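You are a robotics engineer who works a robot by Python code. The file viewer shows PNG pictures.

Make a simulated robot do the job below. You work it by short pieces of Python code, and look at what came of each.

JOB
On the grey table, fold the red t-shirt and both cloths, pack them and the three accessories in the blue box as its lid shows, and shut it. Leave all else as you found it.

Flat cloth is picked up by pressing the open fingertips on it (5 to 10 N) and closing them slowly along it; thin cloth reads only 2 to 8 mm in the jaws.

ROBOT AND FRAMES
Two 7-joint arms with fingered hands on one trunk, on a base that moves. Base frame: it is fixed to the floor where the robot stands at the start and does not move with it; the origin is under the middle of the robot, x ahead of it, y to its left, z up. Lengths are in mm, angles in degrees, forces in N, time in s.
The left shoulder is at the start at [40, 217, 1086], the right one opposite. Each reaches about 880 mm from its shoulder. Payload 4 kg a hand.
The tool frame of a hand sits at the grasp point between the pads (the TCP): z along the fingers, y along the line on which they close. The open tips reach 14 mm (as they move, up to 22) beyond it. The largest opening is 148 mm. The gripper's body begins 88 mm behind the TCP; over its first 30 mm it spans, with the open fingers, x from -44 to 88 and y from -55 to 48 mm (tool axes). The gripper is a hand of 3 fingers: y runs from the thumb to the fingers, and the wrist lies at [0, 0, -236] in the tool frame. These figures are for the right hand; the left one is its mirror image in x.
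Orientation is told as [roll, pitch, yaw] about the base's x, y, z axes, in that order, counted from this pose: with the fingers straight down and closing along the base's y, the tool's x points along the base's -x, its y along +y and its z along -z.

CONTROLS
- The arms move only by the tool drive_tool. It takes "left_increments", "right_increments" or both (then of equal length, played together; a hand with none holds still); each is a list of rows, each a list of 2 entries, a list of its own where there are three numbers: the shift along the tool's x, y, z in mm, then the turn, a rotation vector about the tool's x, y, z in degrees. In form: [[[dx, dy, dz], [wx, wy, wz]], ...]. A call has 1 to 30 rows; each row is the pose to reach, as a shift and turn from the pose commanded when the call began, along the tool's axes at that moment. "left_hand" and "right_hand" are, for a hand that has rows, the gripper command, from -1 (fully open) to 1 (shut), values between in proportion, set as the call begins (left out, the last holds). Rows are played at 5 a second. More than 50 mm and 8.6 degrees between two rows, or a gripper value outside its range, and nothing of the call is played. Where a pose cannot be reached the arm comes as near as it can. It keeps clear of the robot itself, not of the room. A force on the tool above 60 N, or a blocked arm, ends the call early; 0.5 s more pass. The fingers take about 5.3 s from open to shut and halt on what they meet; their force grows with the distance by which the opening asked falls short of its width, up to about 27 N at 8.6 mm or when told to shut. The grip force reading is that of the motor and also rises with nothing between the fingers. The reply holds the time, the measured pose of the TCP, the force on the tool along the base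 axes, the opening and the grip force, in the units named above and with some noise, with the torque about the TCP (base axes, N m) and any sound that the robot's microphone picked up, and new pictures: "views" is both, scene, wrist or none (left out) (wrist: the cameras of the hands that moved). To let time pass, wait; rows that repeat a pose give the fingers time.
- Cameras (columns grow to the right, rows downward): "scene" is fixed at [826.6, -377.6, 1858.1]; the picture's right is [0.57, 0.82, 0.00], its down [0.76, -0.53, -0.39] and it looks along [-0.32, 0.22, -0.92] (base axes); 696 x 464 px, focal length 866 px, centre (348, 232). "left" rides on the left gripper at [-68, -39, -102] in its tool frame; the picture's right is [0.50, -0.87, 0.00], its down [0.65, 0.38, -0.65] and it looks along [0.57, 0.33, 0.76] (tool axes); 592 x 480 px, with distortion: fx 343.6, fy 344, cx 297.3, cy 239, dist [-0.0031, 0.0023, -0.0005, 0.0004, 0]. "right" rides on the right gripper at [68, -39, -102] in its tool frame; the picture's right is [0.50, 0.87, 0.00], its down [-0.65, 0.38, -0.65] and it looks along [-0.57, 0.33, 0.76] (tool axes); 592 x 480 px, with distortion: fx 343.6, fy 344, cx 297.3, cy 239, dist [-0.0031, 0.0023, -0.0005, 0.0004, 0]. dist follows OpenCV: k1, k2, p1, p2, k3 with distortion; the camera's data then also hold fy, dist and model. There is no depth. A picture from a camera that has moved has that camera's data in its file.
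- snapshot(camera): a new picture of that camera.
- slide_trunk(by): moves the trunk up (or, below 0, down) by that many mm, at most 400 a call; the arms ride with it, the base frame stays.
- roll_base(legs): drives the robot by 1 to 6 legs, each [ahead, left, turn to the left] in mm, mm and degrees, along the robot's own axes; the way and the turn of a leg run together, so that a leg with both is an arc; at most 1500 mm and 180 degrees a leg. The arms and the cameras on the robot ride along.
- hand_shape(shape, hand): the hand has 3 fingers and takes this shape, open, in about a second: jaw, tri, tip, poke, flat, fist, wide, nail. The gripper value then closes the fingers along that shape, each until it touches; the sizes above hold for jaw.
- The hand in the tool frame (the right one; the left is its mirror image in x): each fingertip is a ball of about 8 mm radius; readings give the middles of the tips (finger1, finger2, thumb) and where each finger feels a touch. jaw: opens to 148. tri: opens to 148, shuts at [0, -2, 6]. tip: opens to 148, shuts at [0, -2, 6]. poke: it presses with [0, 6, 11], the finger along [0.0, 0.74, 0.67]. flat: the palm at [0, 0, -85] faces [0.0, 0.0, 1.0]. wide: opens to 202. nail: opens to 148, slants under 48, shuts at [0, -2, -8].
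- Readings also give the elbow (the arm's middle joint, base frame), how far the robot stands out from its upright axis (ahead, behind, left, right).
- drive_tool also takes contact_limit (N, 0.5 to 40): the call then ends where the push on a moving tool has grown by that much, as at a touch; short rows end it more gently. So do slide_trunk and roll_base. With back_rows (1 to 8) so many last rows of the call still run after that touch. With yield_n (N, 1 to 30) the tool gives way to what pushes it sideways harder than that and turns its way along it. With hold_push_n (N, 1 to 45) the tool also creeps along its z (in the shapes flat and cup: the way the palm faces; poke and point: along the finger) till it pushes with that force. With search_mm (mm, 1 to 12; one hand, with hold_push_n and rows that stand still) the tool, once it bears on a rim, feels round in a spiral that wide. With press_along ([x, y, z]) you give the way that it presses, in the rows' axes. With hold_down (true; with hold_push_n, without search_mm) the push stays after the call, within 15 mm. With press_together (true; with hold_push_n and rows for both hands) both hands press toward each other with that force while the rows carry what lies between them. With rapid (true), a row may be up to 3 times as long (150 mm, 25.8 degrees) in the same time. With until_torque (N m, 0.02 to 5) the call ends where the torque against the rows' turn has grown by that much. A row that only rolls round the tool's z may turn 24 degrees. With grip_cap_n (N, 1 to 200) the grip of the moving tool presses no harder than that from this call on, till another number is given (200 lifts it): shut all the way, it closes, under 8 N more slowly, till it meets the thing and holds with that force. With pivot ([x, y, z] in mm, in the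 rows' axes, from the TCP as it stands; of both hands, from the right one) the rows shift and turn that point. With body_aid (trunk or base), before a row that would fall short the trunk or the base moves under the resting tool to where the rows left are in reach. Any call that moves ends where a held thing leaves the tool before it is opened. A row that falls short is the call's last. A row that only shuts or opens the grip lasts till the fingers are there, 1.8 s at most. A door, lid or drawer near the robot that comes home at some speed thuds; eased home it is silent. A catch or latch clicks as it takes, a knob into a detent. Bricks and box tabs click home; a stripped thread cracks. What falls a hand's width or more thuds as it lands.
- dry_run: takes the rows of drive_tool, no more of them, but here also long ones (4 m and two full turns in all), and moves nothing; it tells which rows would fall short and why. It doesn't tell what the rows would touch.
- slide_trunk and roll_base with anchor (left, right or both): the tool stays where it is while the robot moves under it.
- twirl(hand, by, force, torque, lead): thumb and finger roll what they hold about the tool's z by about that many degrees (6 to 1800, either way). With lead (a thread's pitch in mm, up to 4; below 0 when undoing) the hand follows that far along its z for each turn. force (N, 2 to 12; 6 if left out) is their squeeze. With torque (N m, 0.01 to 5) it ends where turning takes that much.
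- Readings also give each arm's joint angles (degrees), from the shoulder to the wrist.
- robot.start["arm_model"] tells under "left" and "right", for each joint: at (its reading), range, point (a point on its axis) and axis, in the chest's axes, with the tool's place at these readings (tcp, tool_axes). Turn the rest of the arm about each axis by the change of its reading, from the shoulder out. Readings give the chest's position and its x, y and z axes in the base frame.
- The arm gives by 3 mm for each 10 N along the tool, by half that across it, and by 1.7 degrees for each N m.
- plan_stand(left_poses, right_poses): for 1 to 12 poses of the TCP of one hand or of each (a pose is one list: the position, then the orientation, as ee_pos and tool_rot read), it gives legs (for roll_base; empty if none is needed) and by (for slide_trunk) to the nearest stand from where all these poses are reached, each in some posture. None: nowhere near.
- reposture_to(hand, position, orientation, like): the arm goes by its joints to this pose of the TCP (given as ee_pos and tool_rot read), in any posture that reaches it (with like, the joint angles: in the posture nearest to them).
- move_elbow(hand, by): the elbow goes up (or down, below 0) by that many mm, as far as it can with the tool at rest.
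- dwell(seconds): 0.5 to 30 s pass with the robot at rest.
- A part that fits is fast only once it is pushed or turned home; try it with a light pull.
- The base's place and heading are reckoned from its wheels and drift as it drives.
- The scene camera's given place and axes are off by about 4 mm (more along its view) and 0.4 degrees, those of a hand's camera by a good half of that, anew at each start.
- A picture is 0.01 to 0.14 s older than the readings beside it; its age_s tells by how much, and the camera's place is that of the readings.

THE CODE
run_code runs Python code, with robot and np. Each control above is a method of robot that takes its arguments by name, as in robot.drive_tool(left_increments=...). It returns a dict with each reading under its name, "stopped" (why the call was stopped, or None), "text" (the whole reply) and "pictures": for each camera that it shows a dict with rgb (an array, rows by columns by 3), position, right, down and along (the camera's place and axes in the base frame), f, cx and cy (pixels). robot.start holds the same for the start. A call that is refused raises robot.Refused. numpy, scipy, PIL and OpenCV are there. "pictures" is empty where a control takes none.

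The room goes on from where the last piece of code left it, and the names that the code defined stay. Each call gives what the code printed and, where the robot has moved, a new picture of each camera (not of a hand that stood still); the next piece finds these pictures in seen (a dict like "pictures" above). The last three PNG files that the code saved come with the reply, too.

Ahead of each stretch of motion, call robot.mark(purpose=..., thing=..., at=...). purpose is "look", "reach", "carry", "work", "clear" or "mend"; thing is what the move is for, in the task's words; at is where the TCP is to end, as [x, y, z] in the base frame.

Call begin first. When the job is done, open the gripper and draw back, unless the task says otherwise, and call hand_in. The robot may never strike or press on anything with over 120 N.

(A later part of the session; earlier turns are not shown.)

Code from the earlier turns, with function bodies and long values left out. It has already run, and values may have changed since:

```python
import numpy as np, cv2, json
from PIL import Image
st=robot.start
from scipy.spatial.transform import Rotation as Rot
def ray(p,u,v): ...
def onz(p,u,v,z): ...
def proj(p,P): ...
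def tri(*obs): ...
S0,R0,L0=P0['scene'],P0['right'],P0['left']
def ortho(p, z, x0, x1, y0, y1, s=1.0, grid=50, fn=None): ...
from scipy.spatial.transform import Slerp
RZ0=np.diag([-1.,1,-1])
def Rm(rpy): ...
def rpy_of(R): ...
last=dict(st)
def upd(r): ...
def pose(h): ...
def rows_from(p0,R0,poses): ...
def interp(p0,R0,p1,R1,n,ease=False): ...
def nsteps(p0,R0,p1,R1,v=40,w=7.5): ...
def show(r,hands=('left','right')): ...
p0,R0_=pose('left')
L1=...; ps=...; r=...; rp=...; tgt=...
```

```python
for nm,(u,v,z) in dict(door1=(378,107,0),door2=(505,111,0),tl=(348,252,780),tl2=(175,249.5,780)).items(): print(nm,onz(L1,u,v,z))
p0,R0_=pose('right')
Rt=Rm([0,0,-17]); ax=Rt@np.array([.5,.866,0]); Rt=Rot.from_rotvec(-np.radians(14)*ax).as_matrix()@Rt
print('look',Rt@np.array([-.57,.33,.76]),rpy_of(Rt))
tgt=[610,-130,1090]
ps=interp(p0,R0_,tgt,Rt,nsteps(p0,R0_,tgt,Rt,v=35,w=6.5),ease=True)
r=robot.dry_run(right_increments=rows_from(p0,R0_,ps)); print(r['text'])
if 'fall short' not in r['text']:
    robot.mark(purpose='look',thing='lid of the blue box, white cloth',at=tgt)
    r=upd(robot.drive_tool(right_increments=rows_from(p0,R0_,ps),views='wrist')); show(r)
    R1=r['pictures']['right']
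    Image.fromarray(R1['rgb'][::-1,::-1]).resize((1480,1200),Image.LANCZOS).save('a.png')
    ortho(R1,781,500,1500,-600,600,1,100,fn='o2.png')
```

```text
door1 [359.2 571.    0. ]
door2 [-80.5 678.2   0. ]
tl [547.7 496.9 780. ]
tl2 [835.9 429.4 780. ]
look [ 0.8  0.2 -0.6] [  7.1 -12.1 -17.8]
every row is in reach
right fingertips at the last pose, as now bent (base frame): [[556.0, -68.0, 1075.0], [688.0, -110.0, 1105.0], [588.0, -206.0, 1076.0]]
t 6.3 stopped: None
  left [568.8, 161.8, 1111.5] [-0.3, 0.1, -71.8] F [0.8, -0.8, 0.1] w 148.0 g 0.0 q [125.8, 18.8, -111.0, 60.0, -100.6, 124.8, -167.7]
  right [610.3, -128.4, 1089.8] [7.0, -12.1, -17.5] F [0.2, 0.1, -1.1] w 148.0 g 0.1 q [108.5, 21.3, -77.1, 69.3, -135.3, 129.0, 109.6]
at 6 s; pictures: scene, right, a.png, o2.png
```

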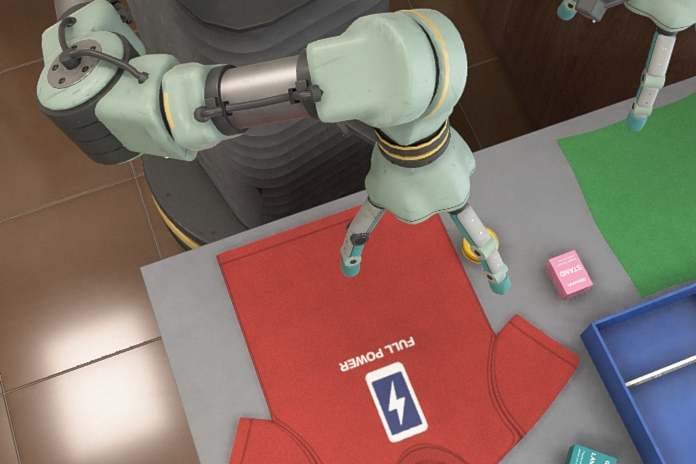

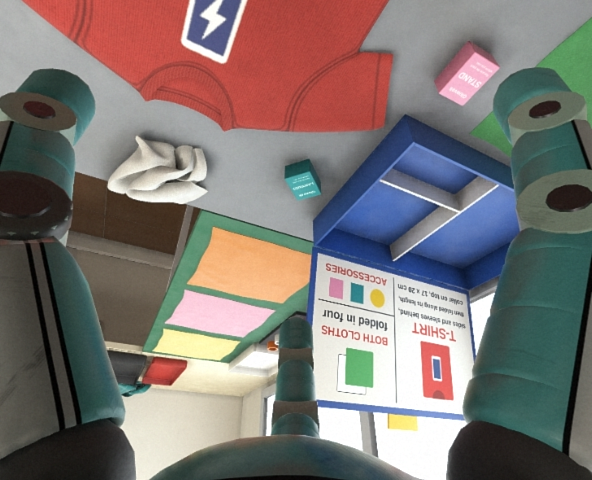

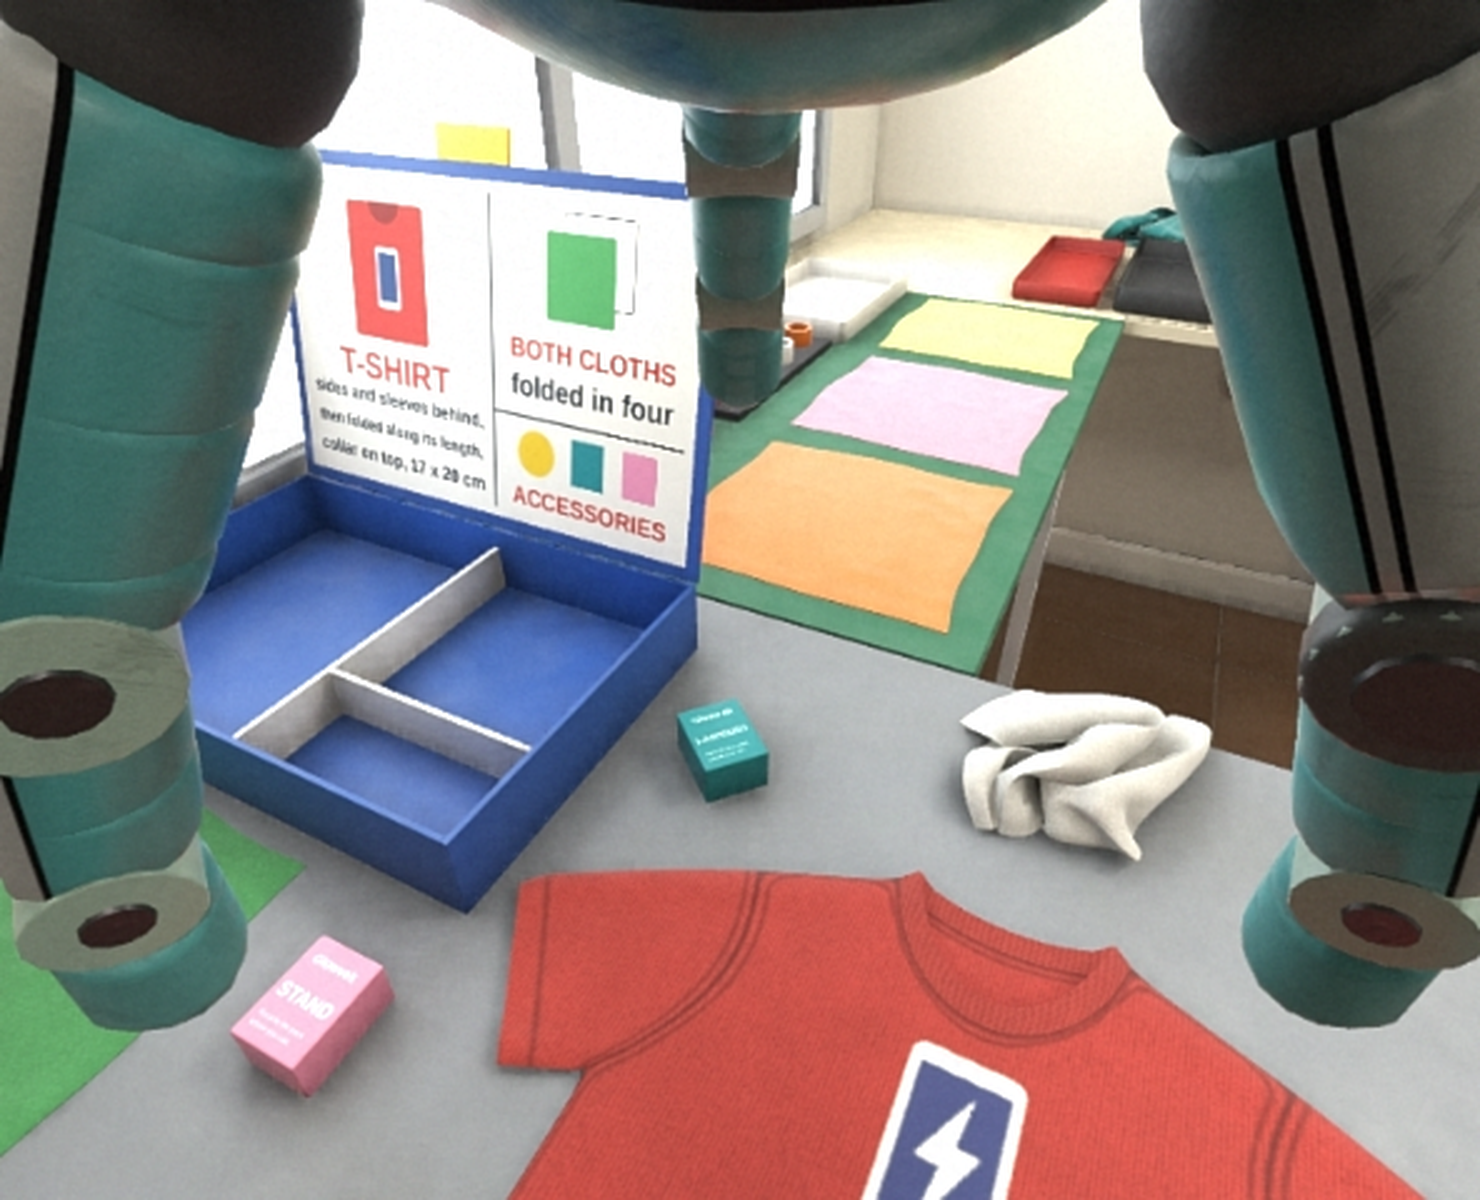

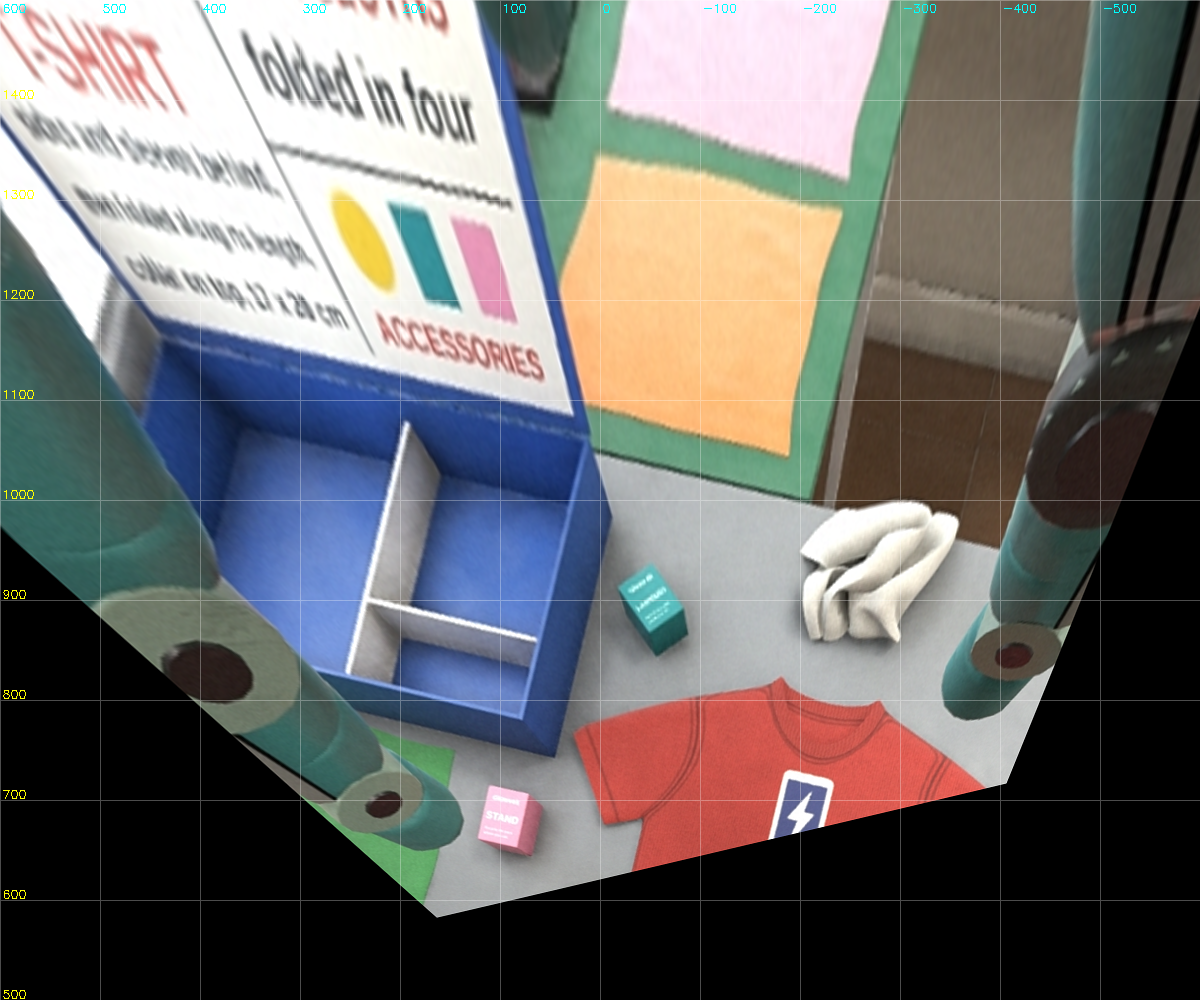

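```python
ims=[robot.snapshot(camera='right')['pictures']['right']['rgb'].astype(float) for _ in range(6)]
avg=np.mean(ims,0).astype(np.uint8); R1a=dict(R1); R1a['rgb']=avg
def f2(u,v,s=2.5): return (591.5-u/s,479.5-v/s)
src=np.float32([f2(272,148),f2(720,188),f2(698,580),f2(308,476)])
dst=np.float32([[40,40],[1340,40],[1340,940],[40,940]])
H=cv2.getPerspectiveTransform(src,dst)
Image.fromarray(cv2.warpPerspective(avg,H,(1380,980),flags=cv2.INTER_CUBIC)).save('a.png')
c=avg[::-1,::-1][255:365,365:505]
Image.fromarray(c).resize((140*9,110*9),Image.BICUBIC).save('b.png')
# table frame
O=np.array([338.4,-372.6,0]); 
for nm,p in dict(a=onz(S0,141,267,780),b=onz(S0,696,75,780),c=onz(L1,348,252,780),d=onz(L1,390,0,780)).items(): print(nm,p)
print('corner top',tri((S0,592,323),(R0,350,400),(R1,*f2(446,843))))
print('corner bot',tri((S0,581,334.5),(R0,348,369.5),(R1,*f2(467,911))))
print('sleeve',tri((S0,516.5,314.5),(R1,*f2(499,1063))),tri((S0,579.5,359),(R1,*f2(520,882))))
print('green',tri((S0,642,297),(R1,*f2(303,866)),(L1,141.5,59)))
print('div',tri((S0,625.5,385),(R1,*f2(529,748))))
```

```text
a [ 338.4 -372.6  780. ]
b [540.9 441.9 780. ]
c [547.7 496.9 780. ]
d [465.5 148.6 780. ]
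corner top (array([743.7,  45.9, 835.8]), [1.1, 0.5, 0.6])
corner bot (array([742.9,  46.7, 781.7]), [1.3, 2.2, 1.2])
sleeve (array([675.4,  -6.1, 784.3]), [0.5, 0.5]) (array([766.4,  24.7, 782.2]), [2.1, 2.1])
green (array([749.1, 146.9, 778.6]), [1.6, 2.2, 2.4])
div (array([824.4,  37.3, 821.6]), [4.6, 4.6])
at 6 s; pictures: a.png, b.png
```

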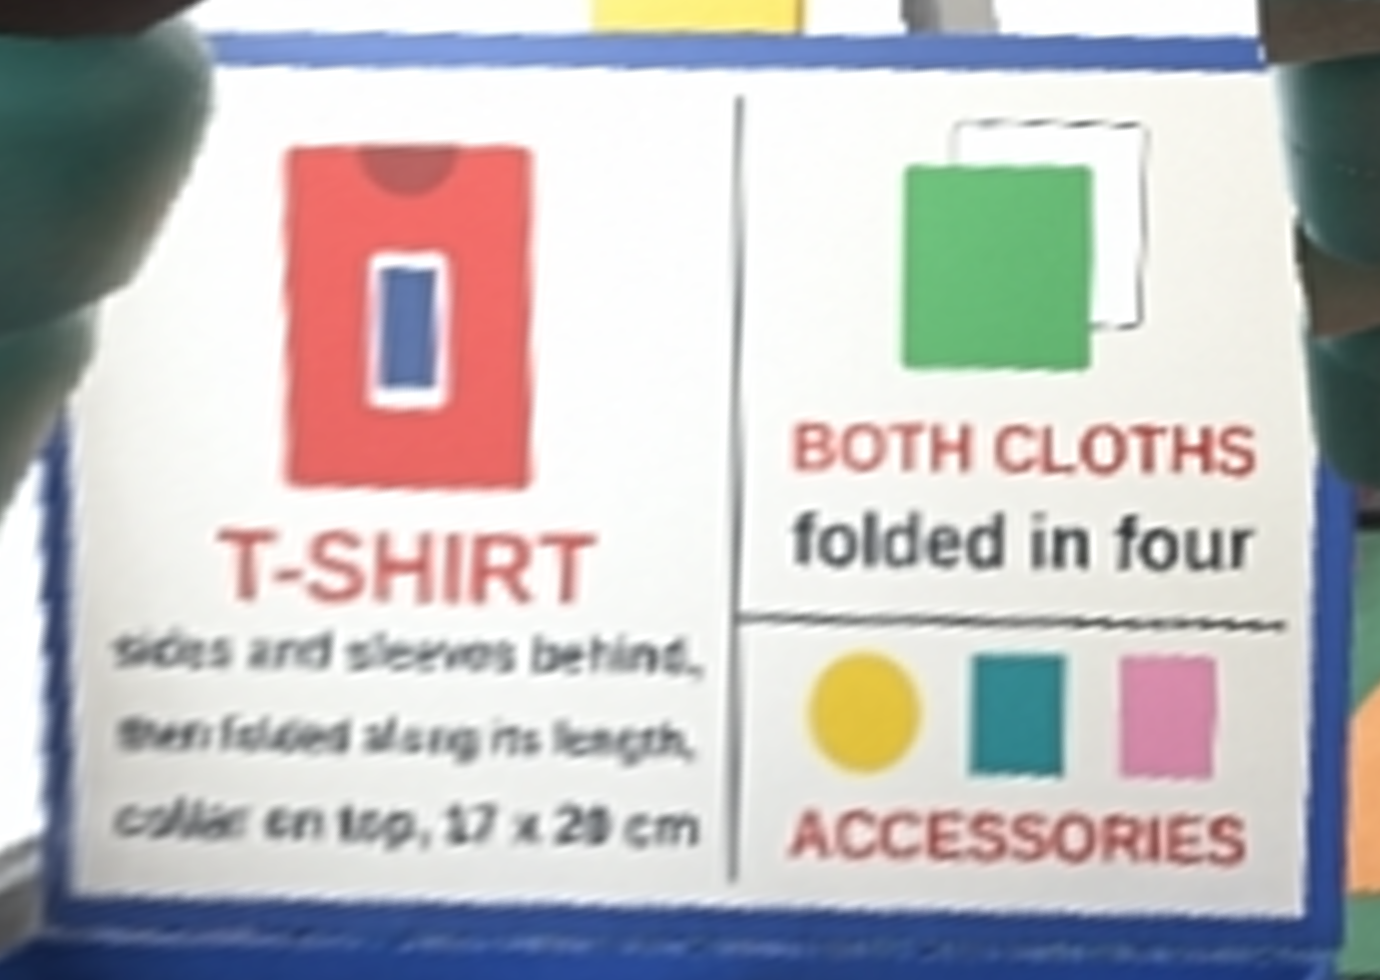

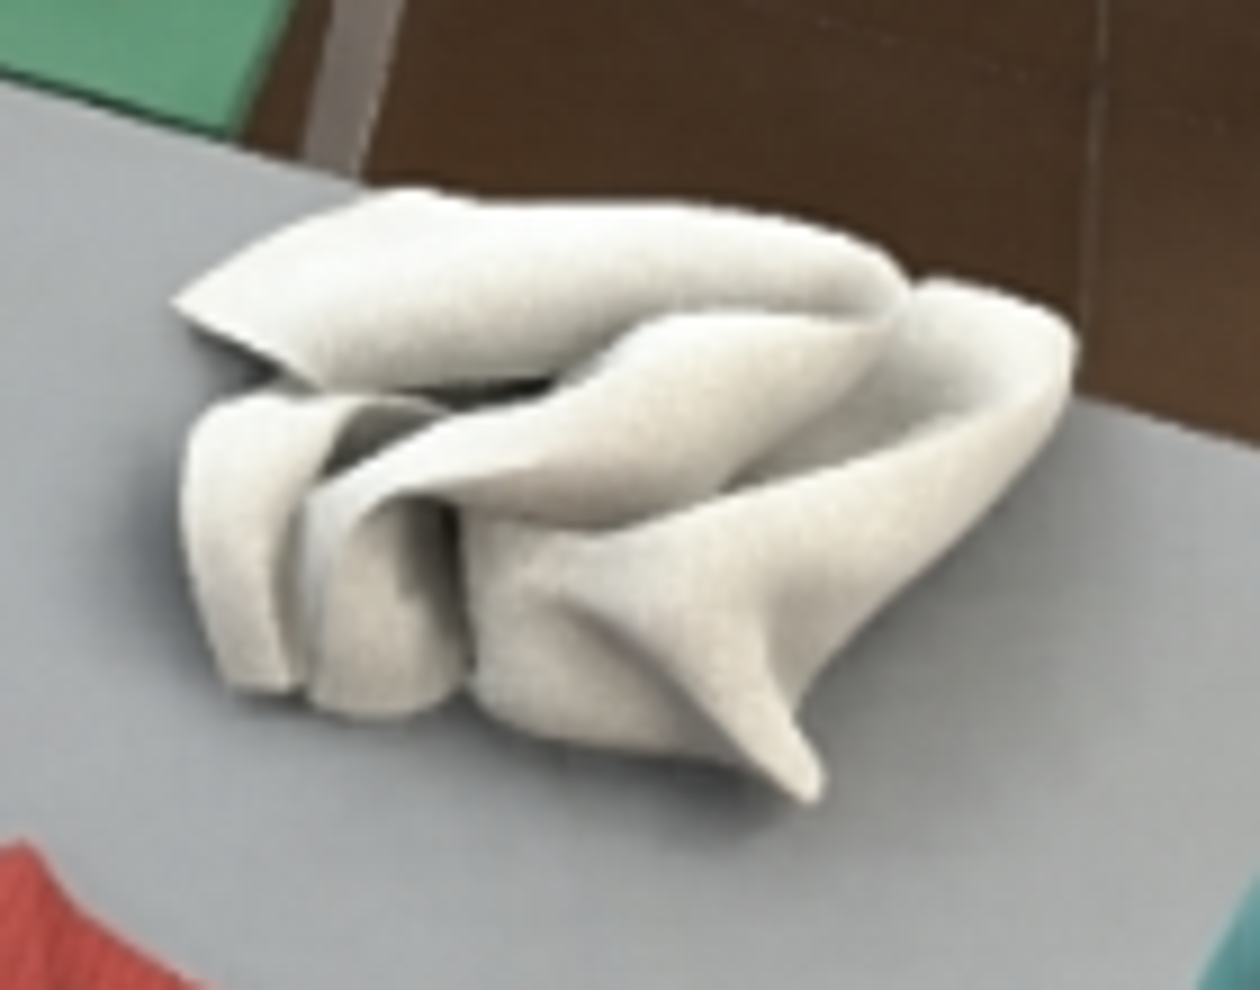

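```python
TH=np.radians(-13.8); EU=np.array([np.cos(TH),np.sin(TH),0]); EV=np.array([-np.sin(TH),np.cos(TH),0])
RT=np.stack([EU,EV,[0,0,1]],1)   # table axes in base frame
def T2B(p): return O+RT@np.array(p,float)
def B2T(p): return RT.T@(np.array(p,float)-O)
def orthoT(p,z,u0,u1,v0,v1,s=1.5,grid=50,fn=None,rgb=None):
    us=u1-(np.arange(int((u1-u0)*s))+.5)/s;vs=v1-(np.arange(int((v1-v0)*s))+.5)/s
    U,V=np.meshgrid(us,vs,indexing='ij')
    Pw=O+np.stack([U.ravel(),V.ravel(),np.full(U.size,z)],1)@RT.T
    uv=proj(p,Pw).astype(np.float32)
    dep=(Pw-p['position'])@np.array(p['along']); uv[dep<=1]=-100
    im=np.ascontiguousarray(cv2.remap(p['rgb'] if rgb is None else rgb,uv[:,0].reshape(U.shape),uv[:,1].reshape(U.shape),cv2.INTER_CUBIC))
    if grid:
        ov=im.copy()
        gu=range(int(np.ceil(u0/grid))*grid,int(u1)+1,grid);gv=range(int(np.ceil(v0/grid))*grid,int(v1)+1,grid)
        for x in gu: r=int((u1-x)*s);cv2.line(ov,(0,r),(im.shape[1],r),(255,255,255),1)
        for y in gv: c=int((v1-y)*s);cv2.line(ov,(c,0),(c,im.shape[0]),(255,255,255),1)
        im=cv2.addWeighted(ov,.25,im,.75,0)
        for x in gu: cv2.putText(im,str(x),(2,int((u1-x)*s)-2),0,.45,(255,255,0),1)
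        for y in gv: cv2.putText(im,str(y),(int((v1-y)*s)+2,12),0,.45,(0,255,255),1)
    if fn: Image.fromarray(im).save(fn)
    return im
a=orthoT(S0,781,-50,650,-50,950,1.4,0); b=orthoT(R1a,781,-50,650,-50,950,1.4,0); c=orthoT(L1,781,-50,650,-50,950,1.4,0)
m=a.copy(); k=m.sum(2)==0; m[k]=b[k]
m[int(350*1.4):,:int(380*1.4)]=c[int(350*1.4):,:int(380*1.4)]
ov=m.copy()
for x in range(0,650,50): cv2.line(ov,(0,int((650-x)*1.4)),(1400,int((650-x)*1.4)),(255,255,255),1)
for y in range(0,950,50): cv2.line(ov,(int((950-y)*1.4),0),(int((950-y)*1.4),980),(255,255,255),1)
m=cv2.addWeighted(ov,.25,m,.75,0)
for x in range(0,650,50): cv2.putText(m,str(x),(2,int((650-x)*1.4)-2),0,.45,(255,255,0),1)
for y in range(0,950,50): cv2.putText(m,str(y),(int((950-y)*1.4)+2,12),0,.45,(0,255,255),1)
Image.fromarray(m).save('a.png')
def crop(im,x0,y0,x1,y1,s): return np.array(Image.fromarray(im[y0:y1,x0:x1]).resize((int((x1-x0)*s),int((y1-y0)*s)),Image.BICUBIC))
Image.fromarray(np.vstack([np.hstack([crop(R0['rgb'],60,200,170,280,6),crop(R0['rgb'],230,85,340,165,6)]),np.hstack([crop(avg,130,55,240,135,6),crop(L0['rgb'],385,80,495,160,6)])])).save('b.png')
```

```text
at 6 s; pictures: a.png, b.png
```

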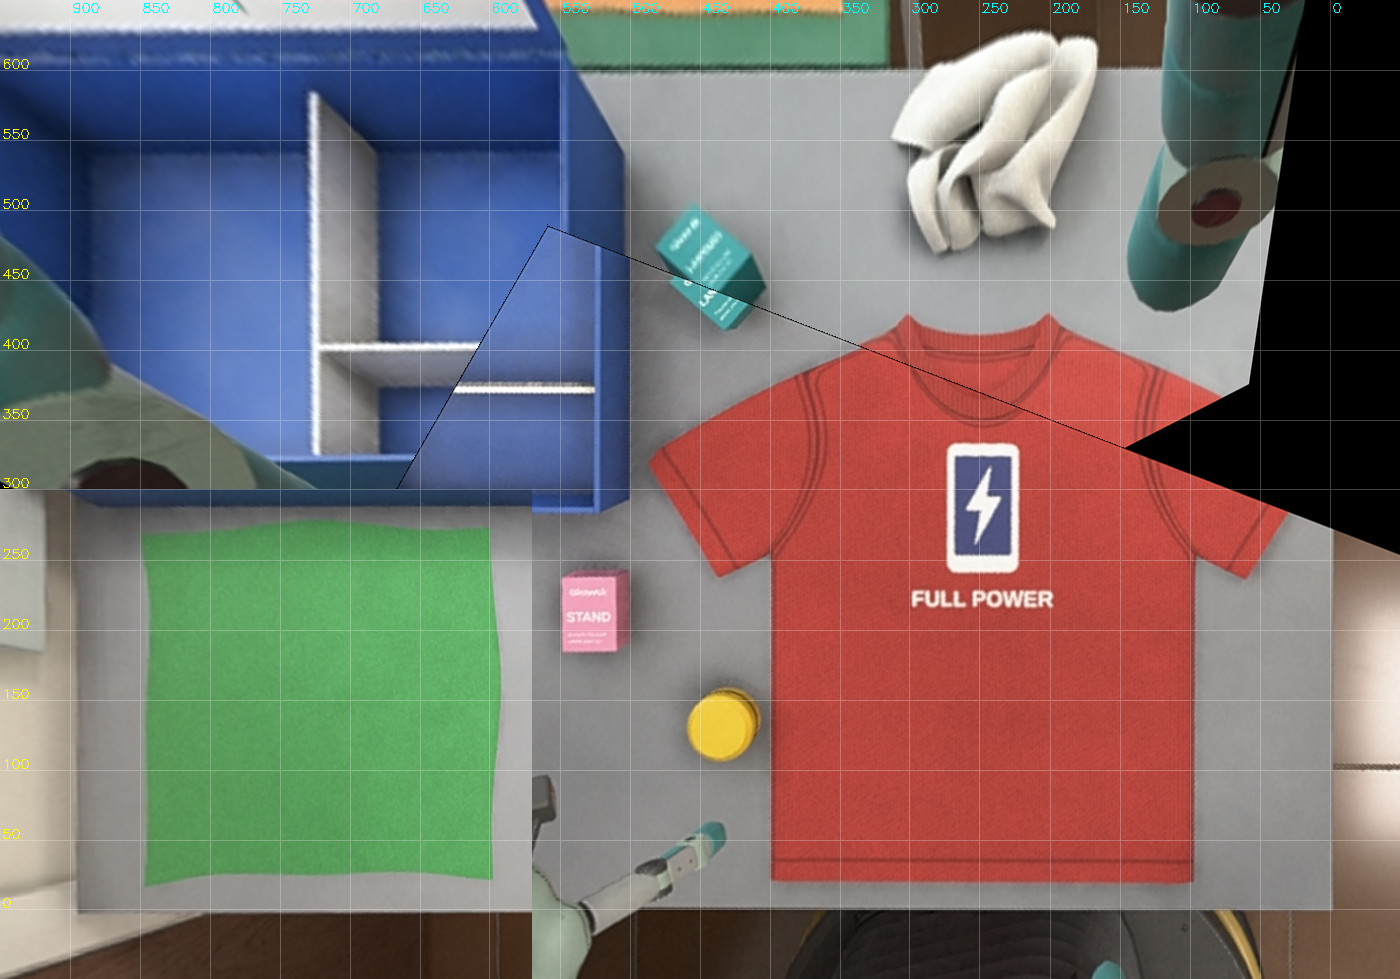

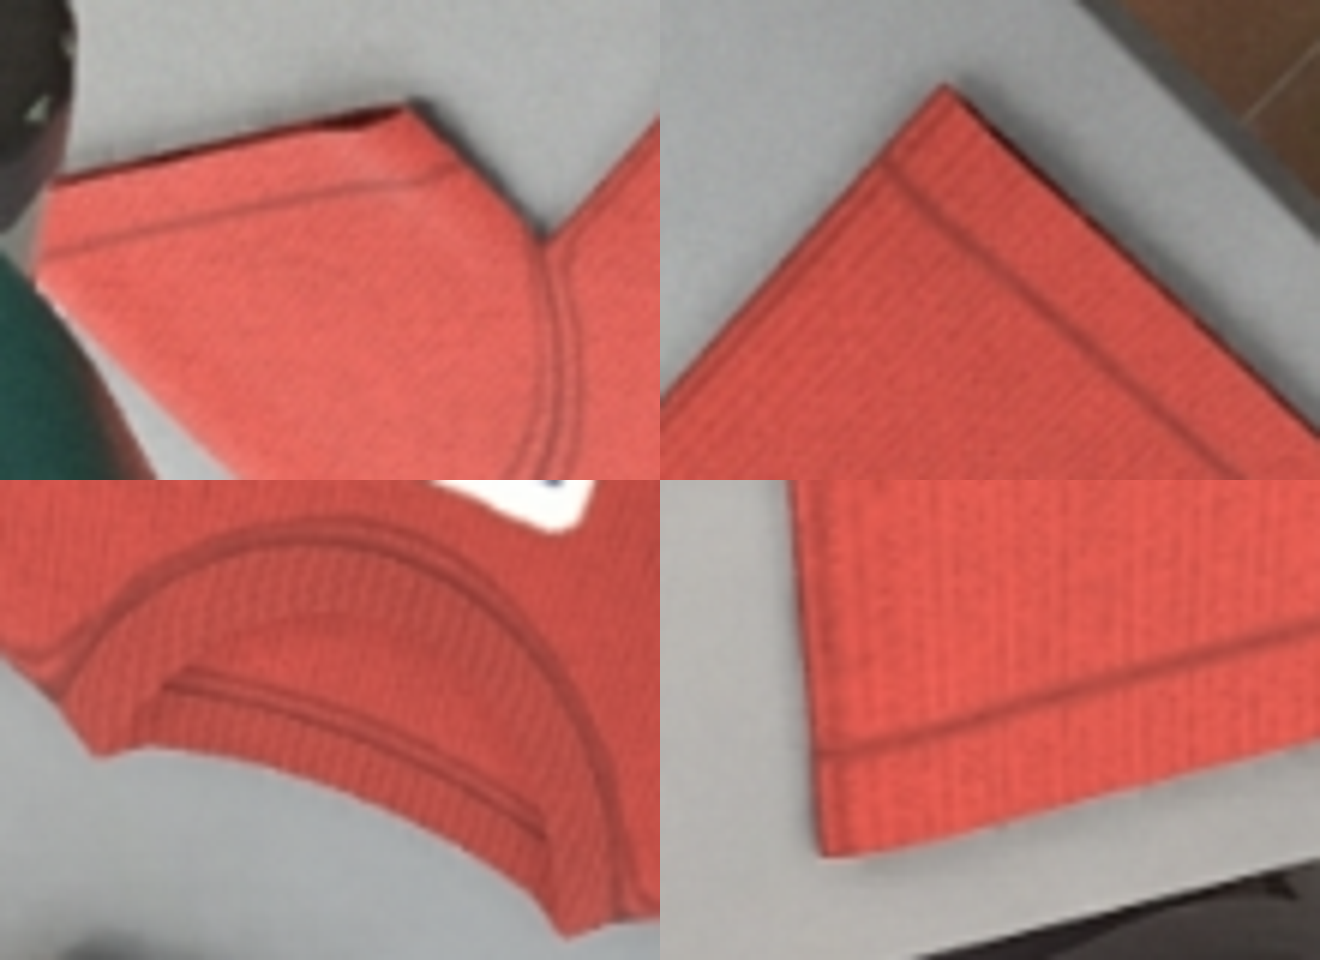

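```python
# trunk silhouette tangent lines
def tang(p,u,v):
    o,d=ray(p,u,v); n=np.array([-d[1],d[0]]); n/=np.linalg.norm(n); c=n@o[:2]
    if c<0: n=-n;c=-c
    t=-(o[:2]@d[:2])/(d[:2]@d[:2])
    return 'normal deg %.0f support %.0f at z~%.0f'%(np.degrees(np.arctan2(n[1],n[0])),c,o[2]+t*d[2])
for p,u,v in [(S0,183,50),(S0,200,130),(S0,215,175),(S0,388,20),(S0,382,120),(L0,352,200),(L0,372,300),(L0,400,440),(L0,500,152),(L0,533,185),(R0,450,15),(R0,500,45),(R0,590,88)]:
    print(u,v,tang(p,u,v))
AM=st['arm_model']
def fk(h,q,full=False):
    m=AM[h];Rr=np.eye(3);t=np.zeros(3);pts=[];axs=[]
    for i in range(7):
        a=np.array(m['axis'][i]);a=a/np.linalg.norm(a);c=np.array(m['point'][i])
        pts.append(Rr@c+t);axs.append(Rr@a)
        Ri=Rot.from_rotvec(a*np.radians(q[i]-m['at'][i])).as_matrix()
        t=t+Rr@(c-Ri@c);Rr=Rr@Ri
    p=Rr@np.array(m['tcp'])+t;R=Rr@np.array(m['tool_axes']).T
    return (p,R,np.array(pts),np.array(axs)) if full else (p,R)
CA=np.array(st['chest axes']).T;CP=np.array(st['chest position'])
for h in('left','right'):
    p,R,pts,_=fk(h,last[h+'_joint angles'],True);print(h,CA@p+CP,rpy_of(CA@R),CA@pts[3]+CP,last[h+'_elbow'],last[h+'_ee_pos'])
print(last['chest position'],last['stands out'],last['trunk travel left (down, up)'])
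```

```text
183 50 normal deg -107 support 124 at z~622
200 130 normal deg -106 support 137 at z~360
215 175 normal deg -106 support 136 at z~160
388 20 normal deg 51 support 229 at z~677
382 120 normal deg 51 support 231 at z~352
352 200 normal deg 75 support 178 at z~225
372 300 normal deg 75 support 180 at z~591
400 440 normal deg 75 support 182 at z~856
500 152 normal deg -68 support 202 at z~338
533 185 normal deg -68 support 204 at z~478
450 15 normal deg 10 support 225 at z~183
500 45 normal deg 9 support 232 at z~453
590 88 normal deg 9 support 231 at z~680
left [ 562.7  161.2 1115. ] [ -0.1  -0.  -71.8] [ 334.   307.7 1285.2] [334.0, 308.0, 1285.0] [568.8, 161.8, 1111.5]
right [ 604.6 -128.7 1093.8] [  7.1 -12.3 -17.5] [ 370.6 -322.  1204.1] [371.0, -322.0, 1204.0] [610.3, -128.4, 1089.8]
[5.7, -0.0, 1085.6] [700.0, 280.0, 390.0, 400.0] [-256.0, 249.0]
at 6 s; pictures: none, as the robot has not moved
```

```python
def Rz(d): return Rot.from_euler('z',d,degrees=True).as_matrix()
def RTt(yaw,tilt=None):
    # tool rotation in table frame; tilt = rotvec (deg) in table axes applied after yaw
    R=Rz(yaw)@RZ0
    if tilt is not None: R=Rot.from_rotvec(np.radians(tilt)).as_matrix()@R
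    return R
def base_T():
    x,y,h=last['robot x, y, heading']; p=B2T([x,y,0]); return np.array([p[0],p[1],h-np.degrees(TH)])
def dry(stand,left=None,right=None,dz=0):
    cur=base_T()
    if stand is None: stand=cur
    Rr=Rz(cur[2]-stand[2]);kw={}
    for h,ps in(('left',left),('right',right)):
        if ps is None: continue
        p0,R0=pose(h)
        pp=[(T2B(np.array([cur[0],cur[1],-dz])+Rr@(np.array(p,float)-[stand[0],stand[1],0])),RT@Rr@R) for p,R in ps]
        kw[h+'_increments']=rows_from(p0,R0,pp)
    t=robot.dry_run(**kw)['text']
    return ' | '.join(l for l in t.split('\n') if 'fingertips at' not in l)
print(base_T())
def seq(u): return [([u,164,900],RTt(0)),([u,164,795],RTt(0)),([u,314,965],RTt(0)),([u,150,800],RTt(0)),([u,334,900],RTt(0)),([u,334,795],RTt(0)),([u,184,965],RTt(0)),([u,350,800],RTt(0))]
for stand in [(-320,280,13.8),(-320,200,13.8),(-320,200,30),(-310,150,30),(-300,100,35),(-300,50,40),(-340,200,30)]:
    print(stand,dry(stand,left=[([42,350,1000],RTt(0))]+seq(42),right=[([380,100,1000],RTt(0))]+seq(380)))
```

```text
[-420.6  279.2   13.7]
(-320, 280, 13.8) right hand would fall short: row 4, 6, 7, 9 (row 4: the arm is stretched; short by 30.0 mm and 0.0 degrees; no clear posture reaches the last pose from here; it does with the base 100.0 mm ahead and 0.0 to the left; it does with the tool turned by [15.0, -26.0, 0.0] degrees about the base axes; with body_aid the robot looks for a place from which the rows are in reach)
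(-320, 200, 13.8) right hand would fall short: row 4, 5, 6, 7, 8, 9 (row 4: the arm is stretched; short by 125.0 mm and 0.0 degrees; no clear posture reaches the last pose from here; it does with the base 200.0 mm ahead and 0.0 to the left; it does with the tool turned by [15.0, -26.0, 0.0] degrees about the base axes; with body_aid the robot looks for a place from which the rows are in reach)
(-320, 200, 30) every row is in reach
(-310, 150, 30) right hand would fall short: row 9 (row 9: the arm is stretched; short by 20.0 mm and 0.0 degrees; no clear posture reaches the last pose from here; it does with the base 100.0 mm ahead and 0.0 to the left; it does with the tool turned by [4.0, -15.0, 0.0] degrees about the base axes; with body_aid the robot looks for a place from which the rows are in reach)
(-300, 100, 35) right hand would fall short: row 9 (row 9: the arm is stretched; short by 22.0 mm and 0.0 degrees; no clear posture reaches the last pose from here; it does with the base 100.0 mm ahead and 0.0 to the left; it does with the tool turned by [3.0, -15.0, 0.0] degrees about the base axes; with body_aid the robot looks for a place from which the rows are in reach)
(-300, 50, 40) right hand would fall short: row 4, 6, 7, 9 (row 4: the arm is stretched; short by 15.0 mm and 0.0 degrees; no clear posture reaches the last pose from here; it does with the base 100.0 mm ahead and 0.0 to the left; it does with the tool turned by [2.0, -30.0, 0.0] degrees about the base axes; with body_aid the robot looks for a place from which the rows are in reach)
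(-340, 200, 30) left hand would fall short: row 5 (row 5: joint 2 at its end (1 is at the shoulder); short by 6.0 mm and 0.0 degrees; another posture of the arm reaches the last pose; with body_aid the robot looks for a place from which the rows are in reach) | right hand would fall short: row 9 (row 9: the arm is stretched; short by 22.0 mm and 0.0 degrees; no clear posture reaches the last pose from here; it does with the base 100.0 mm ahead and 0.0 to the left; it does with the tool turned by [4.0, -15.0, 0.0] degrees about the base axes; with body_aid the robot looks for a place from which the rows are in reach)
at 6 s; pictures: scene
```

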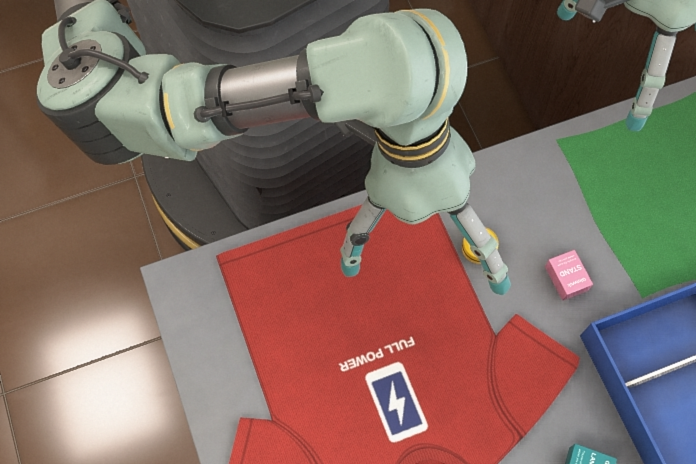

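```python
def ik(h,p,R,q0,iters=60):
    q=np.array(q0,float);rg=np.array(AM[h]['range'])
    for _ in range(iters):
        pp,RR,pts,axs=fk(h,q,True)
        e=np.r_[p-pp,Rot.from_matrix(R@RR.T).as_rotvec()*300]
        if np.linalg.norm(e)<.3: break
        J=np.vstack([np.cross(axs,pp-pts).T,axs.T*300])
        dq=J.T@np.linalg.solve(J@J.T+100*np.eye(6),e)
        dq=np.degrees(dq);m=np.abs(dq).max()
        if m>10:dq*=10/m
        q=np.clip(q+dq,rg[:,0]+2,rg[:,1]-2)
    return q,np.linalg.norm(e)
def segd(a,b,c,d):
    t=np.linspace(0,1,15)[:,None];A=a+(b-a)*t;B=c+(d-c)*t
    return np.linalg.norm(A[:,None]-B[None],axis=2).min()
def simarm(h,stand,poses,dz=0,q0=None):
    q=np.array(last[h+'_joint angles'] if q0 is None else q0,float)
    C=np.array([stand[0],stand[1],0])+Rz(stand[2])@np.array([8,1,last['chest position'][2]+dz]);Rc=Rz(stand[2])
    out=[]
    for p,R in poses:
        pc,Rcc=Rc.T@(np.array(p,float)-C),Rc.T@R
        p0,R0=fk(h,q)
        for a,b in interp(p0,R0,pc,Rcc,nsteps(p0,R0,pc,Rcc,60,15)): q,e=ik(h,a,b,q)
        pp,RR,pts,_=fk(h,q,True)
        ch=[C+Rc@x for x in(pts[1],pts[3],pts[5],pp)]
        out.append((q.copy(),e,ch))
    return out
def clear(cl,cr):
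    return min(segd(cl[i],cl[i+1],cr[j],cr[j+1]) for i in range(3) for j in range(3))
for stand in [(-320,200,30),(-310,220,30),(-300,220,35),(-300,240,30),(-300,180,38),(-310,240,25),(-290,200,40)]:
    l=simarm('left',stand,seq(42));r=simarm('right',stand,seq(380))
    print(stand,'clear',[int(clear(a[2],b[2])) for a,b in zip(l,r)],'Lq2',[int(a[0][1]) for a in l],'Rq4',[int(a[0][3]) for a in r],'err',int(max(a[1] for a in l)),int(max(a[1] for a in r)),'Lelb v',int(max(a[2][1][1] for a in l)))
```

```text
(-320, 200, 30) clear [169, 178, 207, 185, 216, 216, 172, 206] Lq2 [-21, -21, 1, -21, 3, 3, -18, 5] Rq4 [66, 66, 35, 67, 34, 34, 61, 26] err 29 0 Lelb v 599
(-310, 220, 30) clear [181, 188, 220, 196, 231, 231, 166, 232] Lq2 [-21, -21, -1, -21, 1, 1, -21, 3] Rq4 [71, 71, 47, 72, 47, 46, 66, 42] err 54 0 Lelb v 608
(-300, 220, 35) clear [207, 214, 232, 222, 244, 246, 191, 251] Lq2 [-21, -21, -6, -21, -3, -2, -21, 0] Rq4 [80, 80, 60, 81, 60, 60, 76, 57] err 92 0 Lelb v 603
(-300, 240, 30) clear [193, 199, 222, 208, 235, 235, 177, 239] Lq2 [-21, -21, -4, -21, -1, 0, -21, 1] Rq4 [76, 76, 56, 77, 56, 56, 72, 52] err 80 0 Lelb v 614
(-300, 180, 38) clear [199, 207, 248, 213, 259, 260, 186, 264] Lq2 [-21, -21, -2, -21, 0, 0, -21, 1] Rq4 [80, 80, 57, 81, 57, 56, 75, 53] err 59 0 Lelb v 588
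(-310, 240, 25) clear [162, 169, 204, 177, 214, 214, 156, 212] Lq2 [-21, -21, 0, -21, 3, 3, -19, 5] Rq4 [67, 66, 41, 67, 41, 40, 61, 35] err 40 0 Lelb v 617
(-290, 200, 40) clear [213, 222, 243, 228, 256, 258, 198, 265] Lq2 [-21, -21, -7, -21, -4, -4, -21, -2] Rq4 [86, 86, 67, 87, 67, 67, 82, 64] err 99 0 Lelb v 593
at 6 s; pictures: none, as the robot has not moved
```

```python
def leg_to(stand,cur=None):
    cur=base_T() if cur is None else np.array(cur,float)
    d=(Rz(-cur[2])@np.array([stand[0]-cur[0],stand[1]-cur[1],0]))[:2];th=np.radians(stand[2]-cur[2])
    if abs(th)>1e-4:
        V=np.array([[np.sin(th),-(1-np.cos(th))],[1-np.cos(th),np.sin(th)]])/th; d=np.linalg.solve(V,d)
    return [float(d[0]),float(d[1]),float(np.degrees(th))]
def poseT(h):
    p,R=pose(h); return B2T(p),RT.T@R
def seq1(u): return [([u,164,900],RTt(0)),([u,164,795],RTt(0)),([u,305,965],RTt(0,[18,0,0])),([u,140,800],RTt(0,[15,0,0]))]
for stand in [(-315,140,28),(-315,120,28),(-320,110,30),(-320,130,26)]:
    l=simarm('left',stand,seq1(46));r=simarm('right',stand,seq1(378))
    print(stand,'clear',[int(clear(a[2],b[2])) for a,b in zip(l,r)],'Lq2',[int(a[0][1]) for a in l],'Rq4',[int(a[0][3]) for a in r],'err',[int(a[1]) for a in l],[int(a[1]) for a in r])
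    print(dry(stand,left=[([46,350,1000],RTt(0))]+seq1(46),right=[([378,100,1000],RTt(0))]+seq1(378)))
```

```text
(-315, 140, 28) clear [199, 201, 223, 184] Lq2 [-10, -11, 0, -21] Rq4 [59, 59, 43, 68] err [0, 0, 0, 33] [0, 0, 0, 0]
every row is in reach
(-315, 120, 28) clear [207, 208, 220, 175] Lq2 [-7, -8, 2, -21] Rq4 [56, 56, 36, 66] err [0, 0, 0, 10] [0, 0, 0, 0]
every row is in reach
(-320, 110, 30) clear [209, 210, 220, 181] Lq2 [-8, -8, 1, -21] Rq4 [56, 55, 35, 66] err [0, 0, 0, 14] [0, 0, 0, 0]
every row is in reach
(-320, 130, 26) clear [198, 199, 200, 167] Lq2 [-7, -7, 2, -21] Rq4 [52, 52, 29, 63] err [0, 0, 0, 8] [0, 0, 0, 0]
every row is in reach
at 6 s; pictures: scene
```

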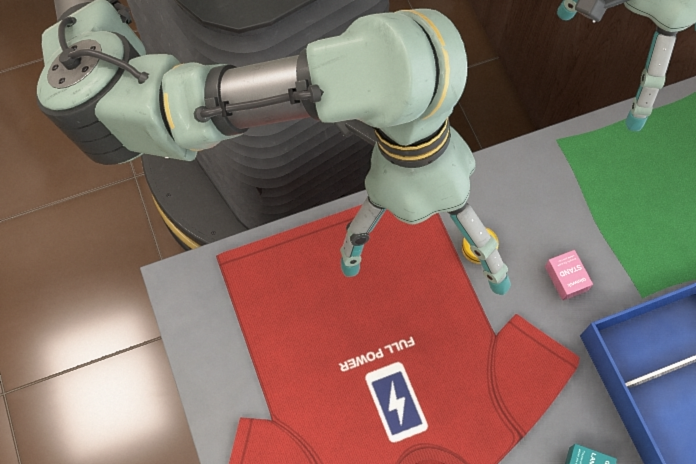

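```python
lg=leg_to((-318,120,28)); print(lg)
robot.mark(purpose='reach',thing='red t-shirt',at=T2B([378,164,795]).tolist())
r=upd(robot.roll_base(legs=[lg])); show(r); print(base_T()); print(r['text'])
```

```text
[39.35569015151727, -185.81114583133254, 14.299999999999999]
t 8.7 stopped: None
  left [573.4, 118.7, 1110.9] [-0.3, 0.0, -57.7] F [0.4, -0.4, -0.1] w 148.0 g 0.0 q [125.8, 18.9, -111.0, 60.1, -100.6, 124.7, -167.6]
  right [684.5, -153.1, 1089.8] [7.1, -12.1, -3.3] F [0.7, 0.0, -0.9] w 148.0 g 0.1 q [108.4, 21.4, -77.0, 69.6, -135.4, 129.0, 109.7]
[-315.9  120.5   28. ]
t: 8.7
left_ee_pos: [573.4, 118.7, 1110.9]
left_tool_rot: [-0.3, 0.0, -57.7]
left_wrist_force: [0.4, -0.4, -0.1]
left_torque: [0.09, 0.07, -0.01]
left_width: 148.0
left_grip_force: 0.0
left_shape: jaw
left_fingertips: [[-71.0, 40.5, 5.2], [71.1, 39.6, 6.2], [0.2, -82.2, 6.3]]
left_joint angles: [125.8, 18.9, -111.0, 60.1, -100.6, 124.7, -167.6]
left_elbow: [310.0, 203.0, 1285.0]
right_ee_pos: [684.5, -153.1, 1089.8]
right_tool_rot: [7.1, -12.1, -3.3]
right_wrist_force: [0.7, 0.0, -0.9]
right_torque: [0.04, 0.07, 0.03]
right_width: 148.0
right_grip_force: 0.1
right_shape: jaw
right_fingertips: [[71.0, 40.9, 6.2], [-71.1, 41.1, 6.0], [-0.5, -82.1, 5.4]]
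right_joint angles: [108.4, 21.4, -77.0, 69.6, -135.4, 129.0, 109.7]
right_elbow: [500.0, -400.0, 1204.0]
trunk travel left (down, up): [-256.0, 249.0]
robot x, y, heading: [60.4, -180.2, 14.2]
stands out: [700.0, 280.0, 390.0, 400.0]
chest position: [66.9, -175.9, 1085.6]
chest axes: [[0.9696, 0.2445, -0.0051], [-0.2445, 0.9696, -0.0004], [0.0049, 0.0016, 1.0]]
at 9 s; pictures: scene, right, left
```

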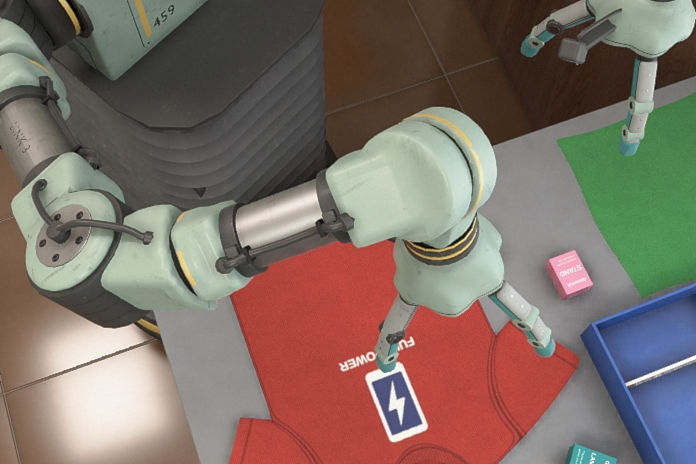

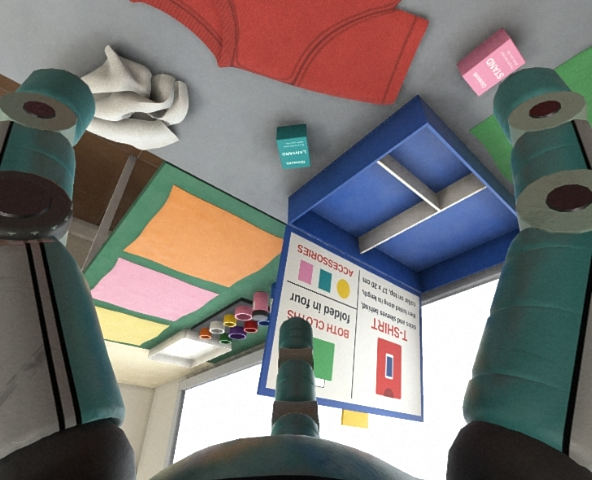

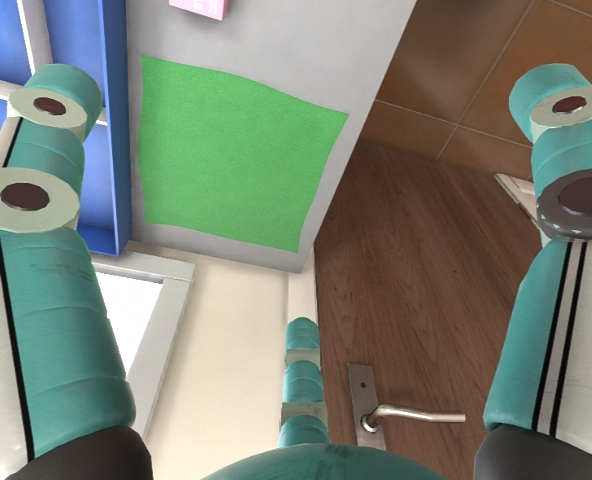

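```python
R2=r['pictures']['right'];L2=r['pictures']['left']
print('box corner',B2T(onz(R2,419,95.5,781)),B2T([742.9,46.7,781.7]))
print('green',B2T(onz(L2,141.5,55,780)),B2T(onz(L1,141.5,59,780)),B2T(onz(L2,349,114,780)),B2T(onz(L1,359.5,64.5,780)))
def gval(w): return float(np.clip(1-w/74,-1,1))
def pathT(h,wps,v=40,w=7.5,n=None,start=None):
    """smooth path in table frame through waypoints [(p,R),...]; returns list of poses"""
    from scipy.interpolate import PchipInterpolator
    p0,R0=start if start is not None else poseT(h)
    P=[p0]+[np.array(p,float) for p,_ in wps];Rs=[R0]+[R for _,R in wps]
    d=[max(np.linalg.norm(P[i+1]-P[i])/v,np.degrees(Rot.from_matrix(Rs[i+1]@Rs[i].T).magnitude())/w,1e-3) for i in range(len(wps))]
    s=np.r_[0,np.cumsum(d)]
    if n is None: n=max(1,int(np.ceil(s[-1]*1.12)))
    t=np.arange(1,n+1)/n; t=(0.75*t+0.25*t*t*(3-2*t))*s[-1]; t=np.clip(t,0,s[-1])
    pp=PchipInterpolator(s,np.array(P))(t) if len(P)>2 else P[0]+(P[1]-P[0])*(t/s[-1])[:,None]
    RR=Slerp(s,Rot.from_matrix(np.array(Rs)))(t).as_matrix()
    return list(zip(pp,RR))
cmd={}
def curT(h): return cmd[h] if h in cmd else poseT(h)
def rowsT(h,ps):
    p0,R0=curT(h); return rows_from(p0,R0,ps)
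def okrows(rows):
    pr=np.zeros(3);Rr=Rot.identity()
    for s_,w_ in rows:
        Rn=Rot.from_rotvec(np.radians(w_))
        if np.linalg.norm(np.array(s_)-pr)>49.5 or np.degrees((Rr.inv()*Rn).magnitude())>8.5: return False
        pr=np.array(s_);Rr=Rn
    return True
def showT(r,hands=('left','right')):
    print('t',r.get('t'),'stopped:',r.get('stopped'))
    for h in hands:
        p,R=poseT(h); print(' ',h,p,rpy_of(R),'F',RT.T@np.array(r[h+'_wrist_force']),'w',r[h+'_width'],'g',r[h+'_grip_force'],'q',np.array(r[h+'_joint angles']).round(),'elb',B2T(r[h+'_elbow']).round())
def go(left=None,right=None,v=40,w=7.5,lw=None,rw=None,n=None,check=True,views='none',quiet=False,hold=0,**kw):
    W={h:x for h,x in(('left',left),('right',right)) if x is not None}
    N=n or max(len(pathT(h,x,v,w,start=curT(h))) for h,x in W.items())
    while True:
        PS={h:pathT(h,x,v,w,n=N,start=curT(h)) for h,x in W.items()}
        if all(okrows(rowsT(h,PS[h])) for h in W): break
        N+=1
    for h in W: PS[h]=PS[h]+[PS[h][-1]]*hold
    N+=hold
    k=int(np.ceil(N/30));m=int(np.ceil(N/k))
    if check:
        idx=sorted(set(np.linspace(0,N-1,min(N,30)).round().astype(int)))
        t=robot.dry_run(**{h+'_increments':rowsT(h,[PS[h][i] for i in idx]) for h in W})['text']
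        if 'fall short' in t: raise RuntimeError('DRY: '+t)
    for j in range(k):
        a={h+'_increments':rowsT(h,PS[h][j*m:(j+1)*m]) for h in W}
        if lw is not None and j==0: a['left_hand']=gval(lw)
        if rw is not None and j==0: a['right_hand']=gval(rw)
        r=upd(robot.drive_tool(views=views if j==k-1 else 'none',**a,**kw))
        for h in W:
            e=PS[h][j*m:(j+1)*m][-1]
            if r['stopped'] or 'hold_push_n' in kw or np.linalg.norm(poseT(h)[0]-e[0])>4: cmd.pop(h,None)
            else: cmd[h]=e
        if r['stopped']: break
    if not quiet: showT(r,W.keys())
    return r
robot.mark(purpose='reach',thing='red t-shirt',at=T2B([378,164,797]).tolist())
r=go(left=[([46,300,960],RTt(-10)),([46,164,850],RTt(0))],right=[([378,164,850],RTt(0))],lw=46,rw=46,views='both')
print(r['left_fingertips'],r['right_fingertips'])
```

```text
Traceback (most recent call last):
  File "code15", line 2, in <module>
    R2=r['pictures']['right'];L2=r['pictures']['left']
       ~~~~~~~~~~~~~^^^^^^^^^
KeyError: 'right'
at 9 s; pictures: none, as the robot has not moved
```

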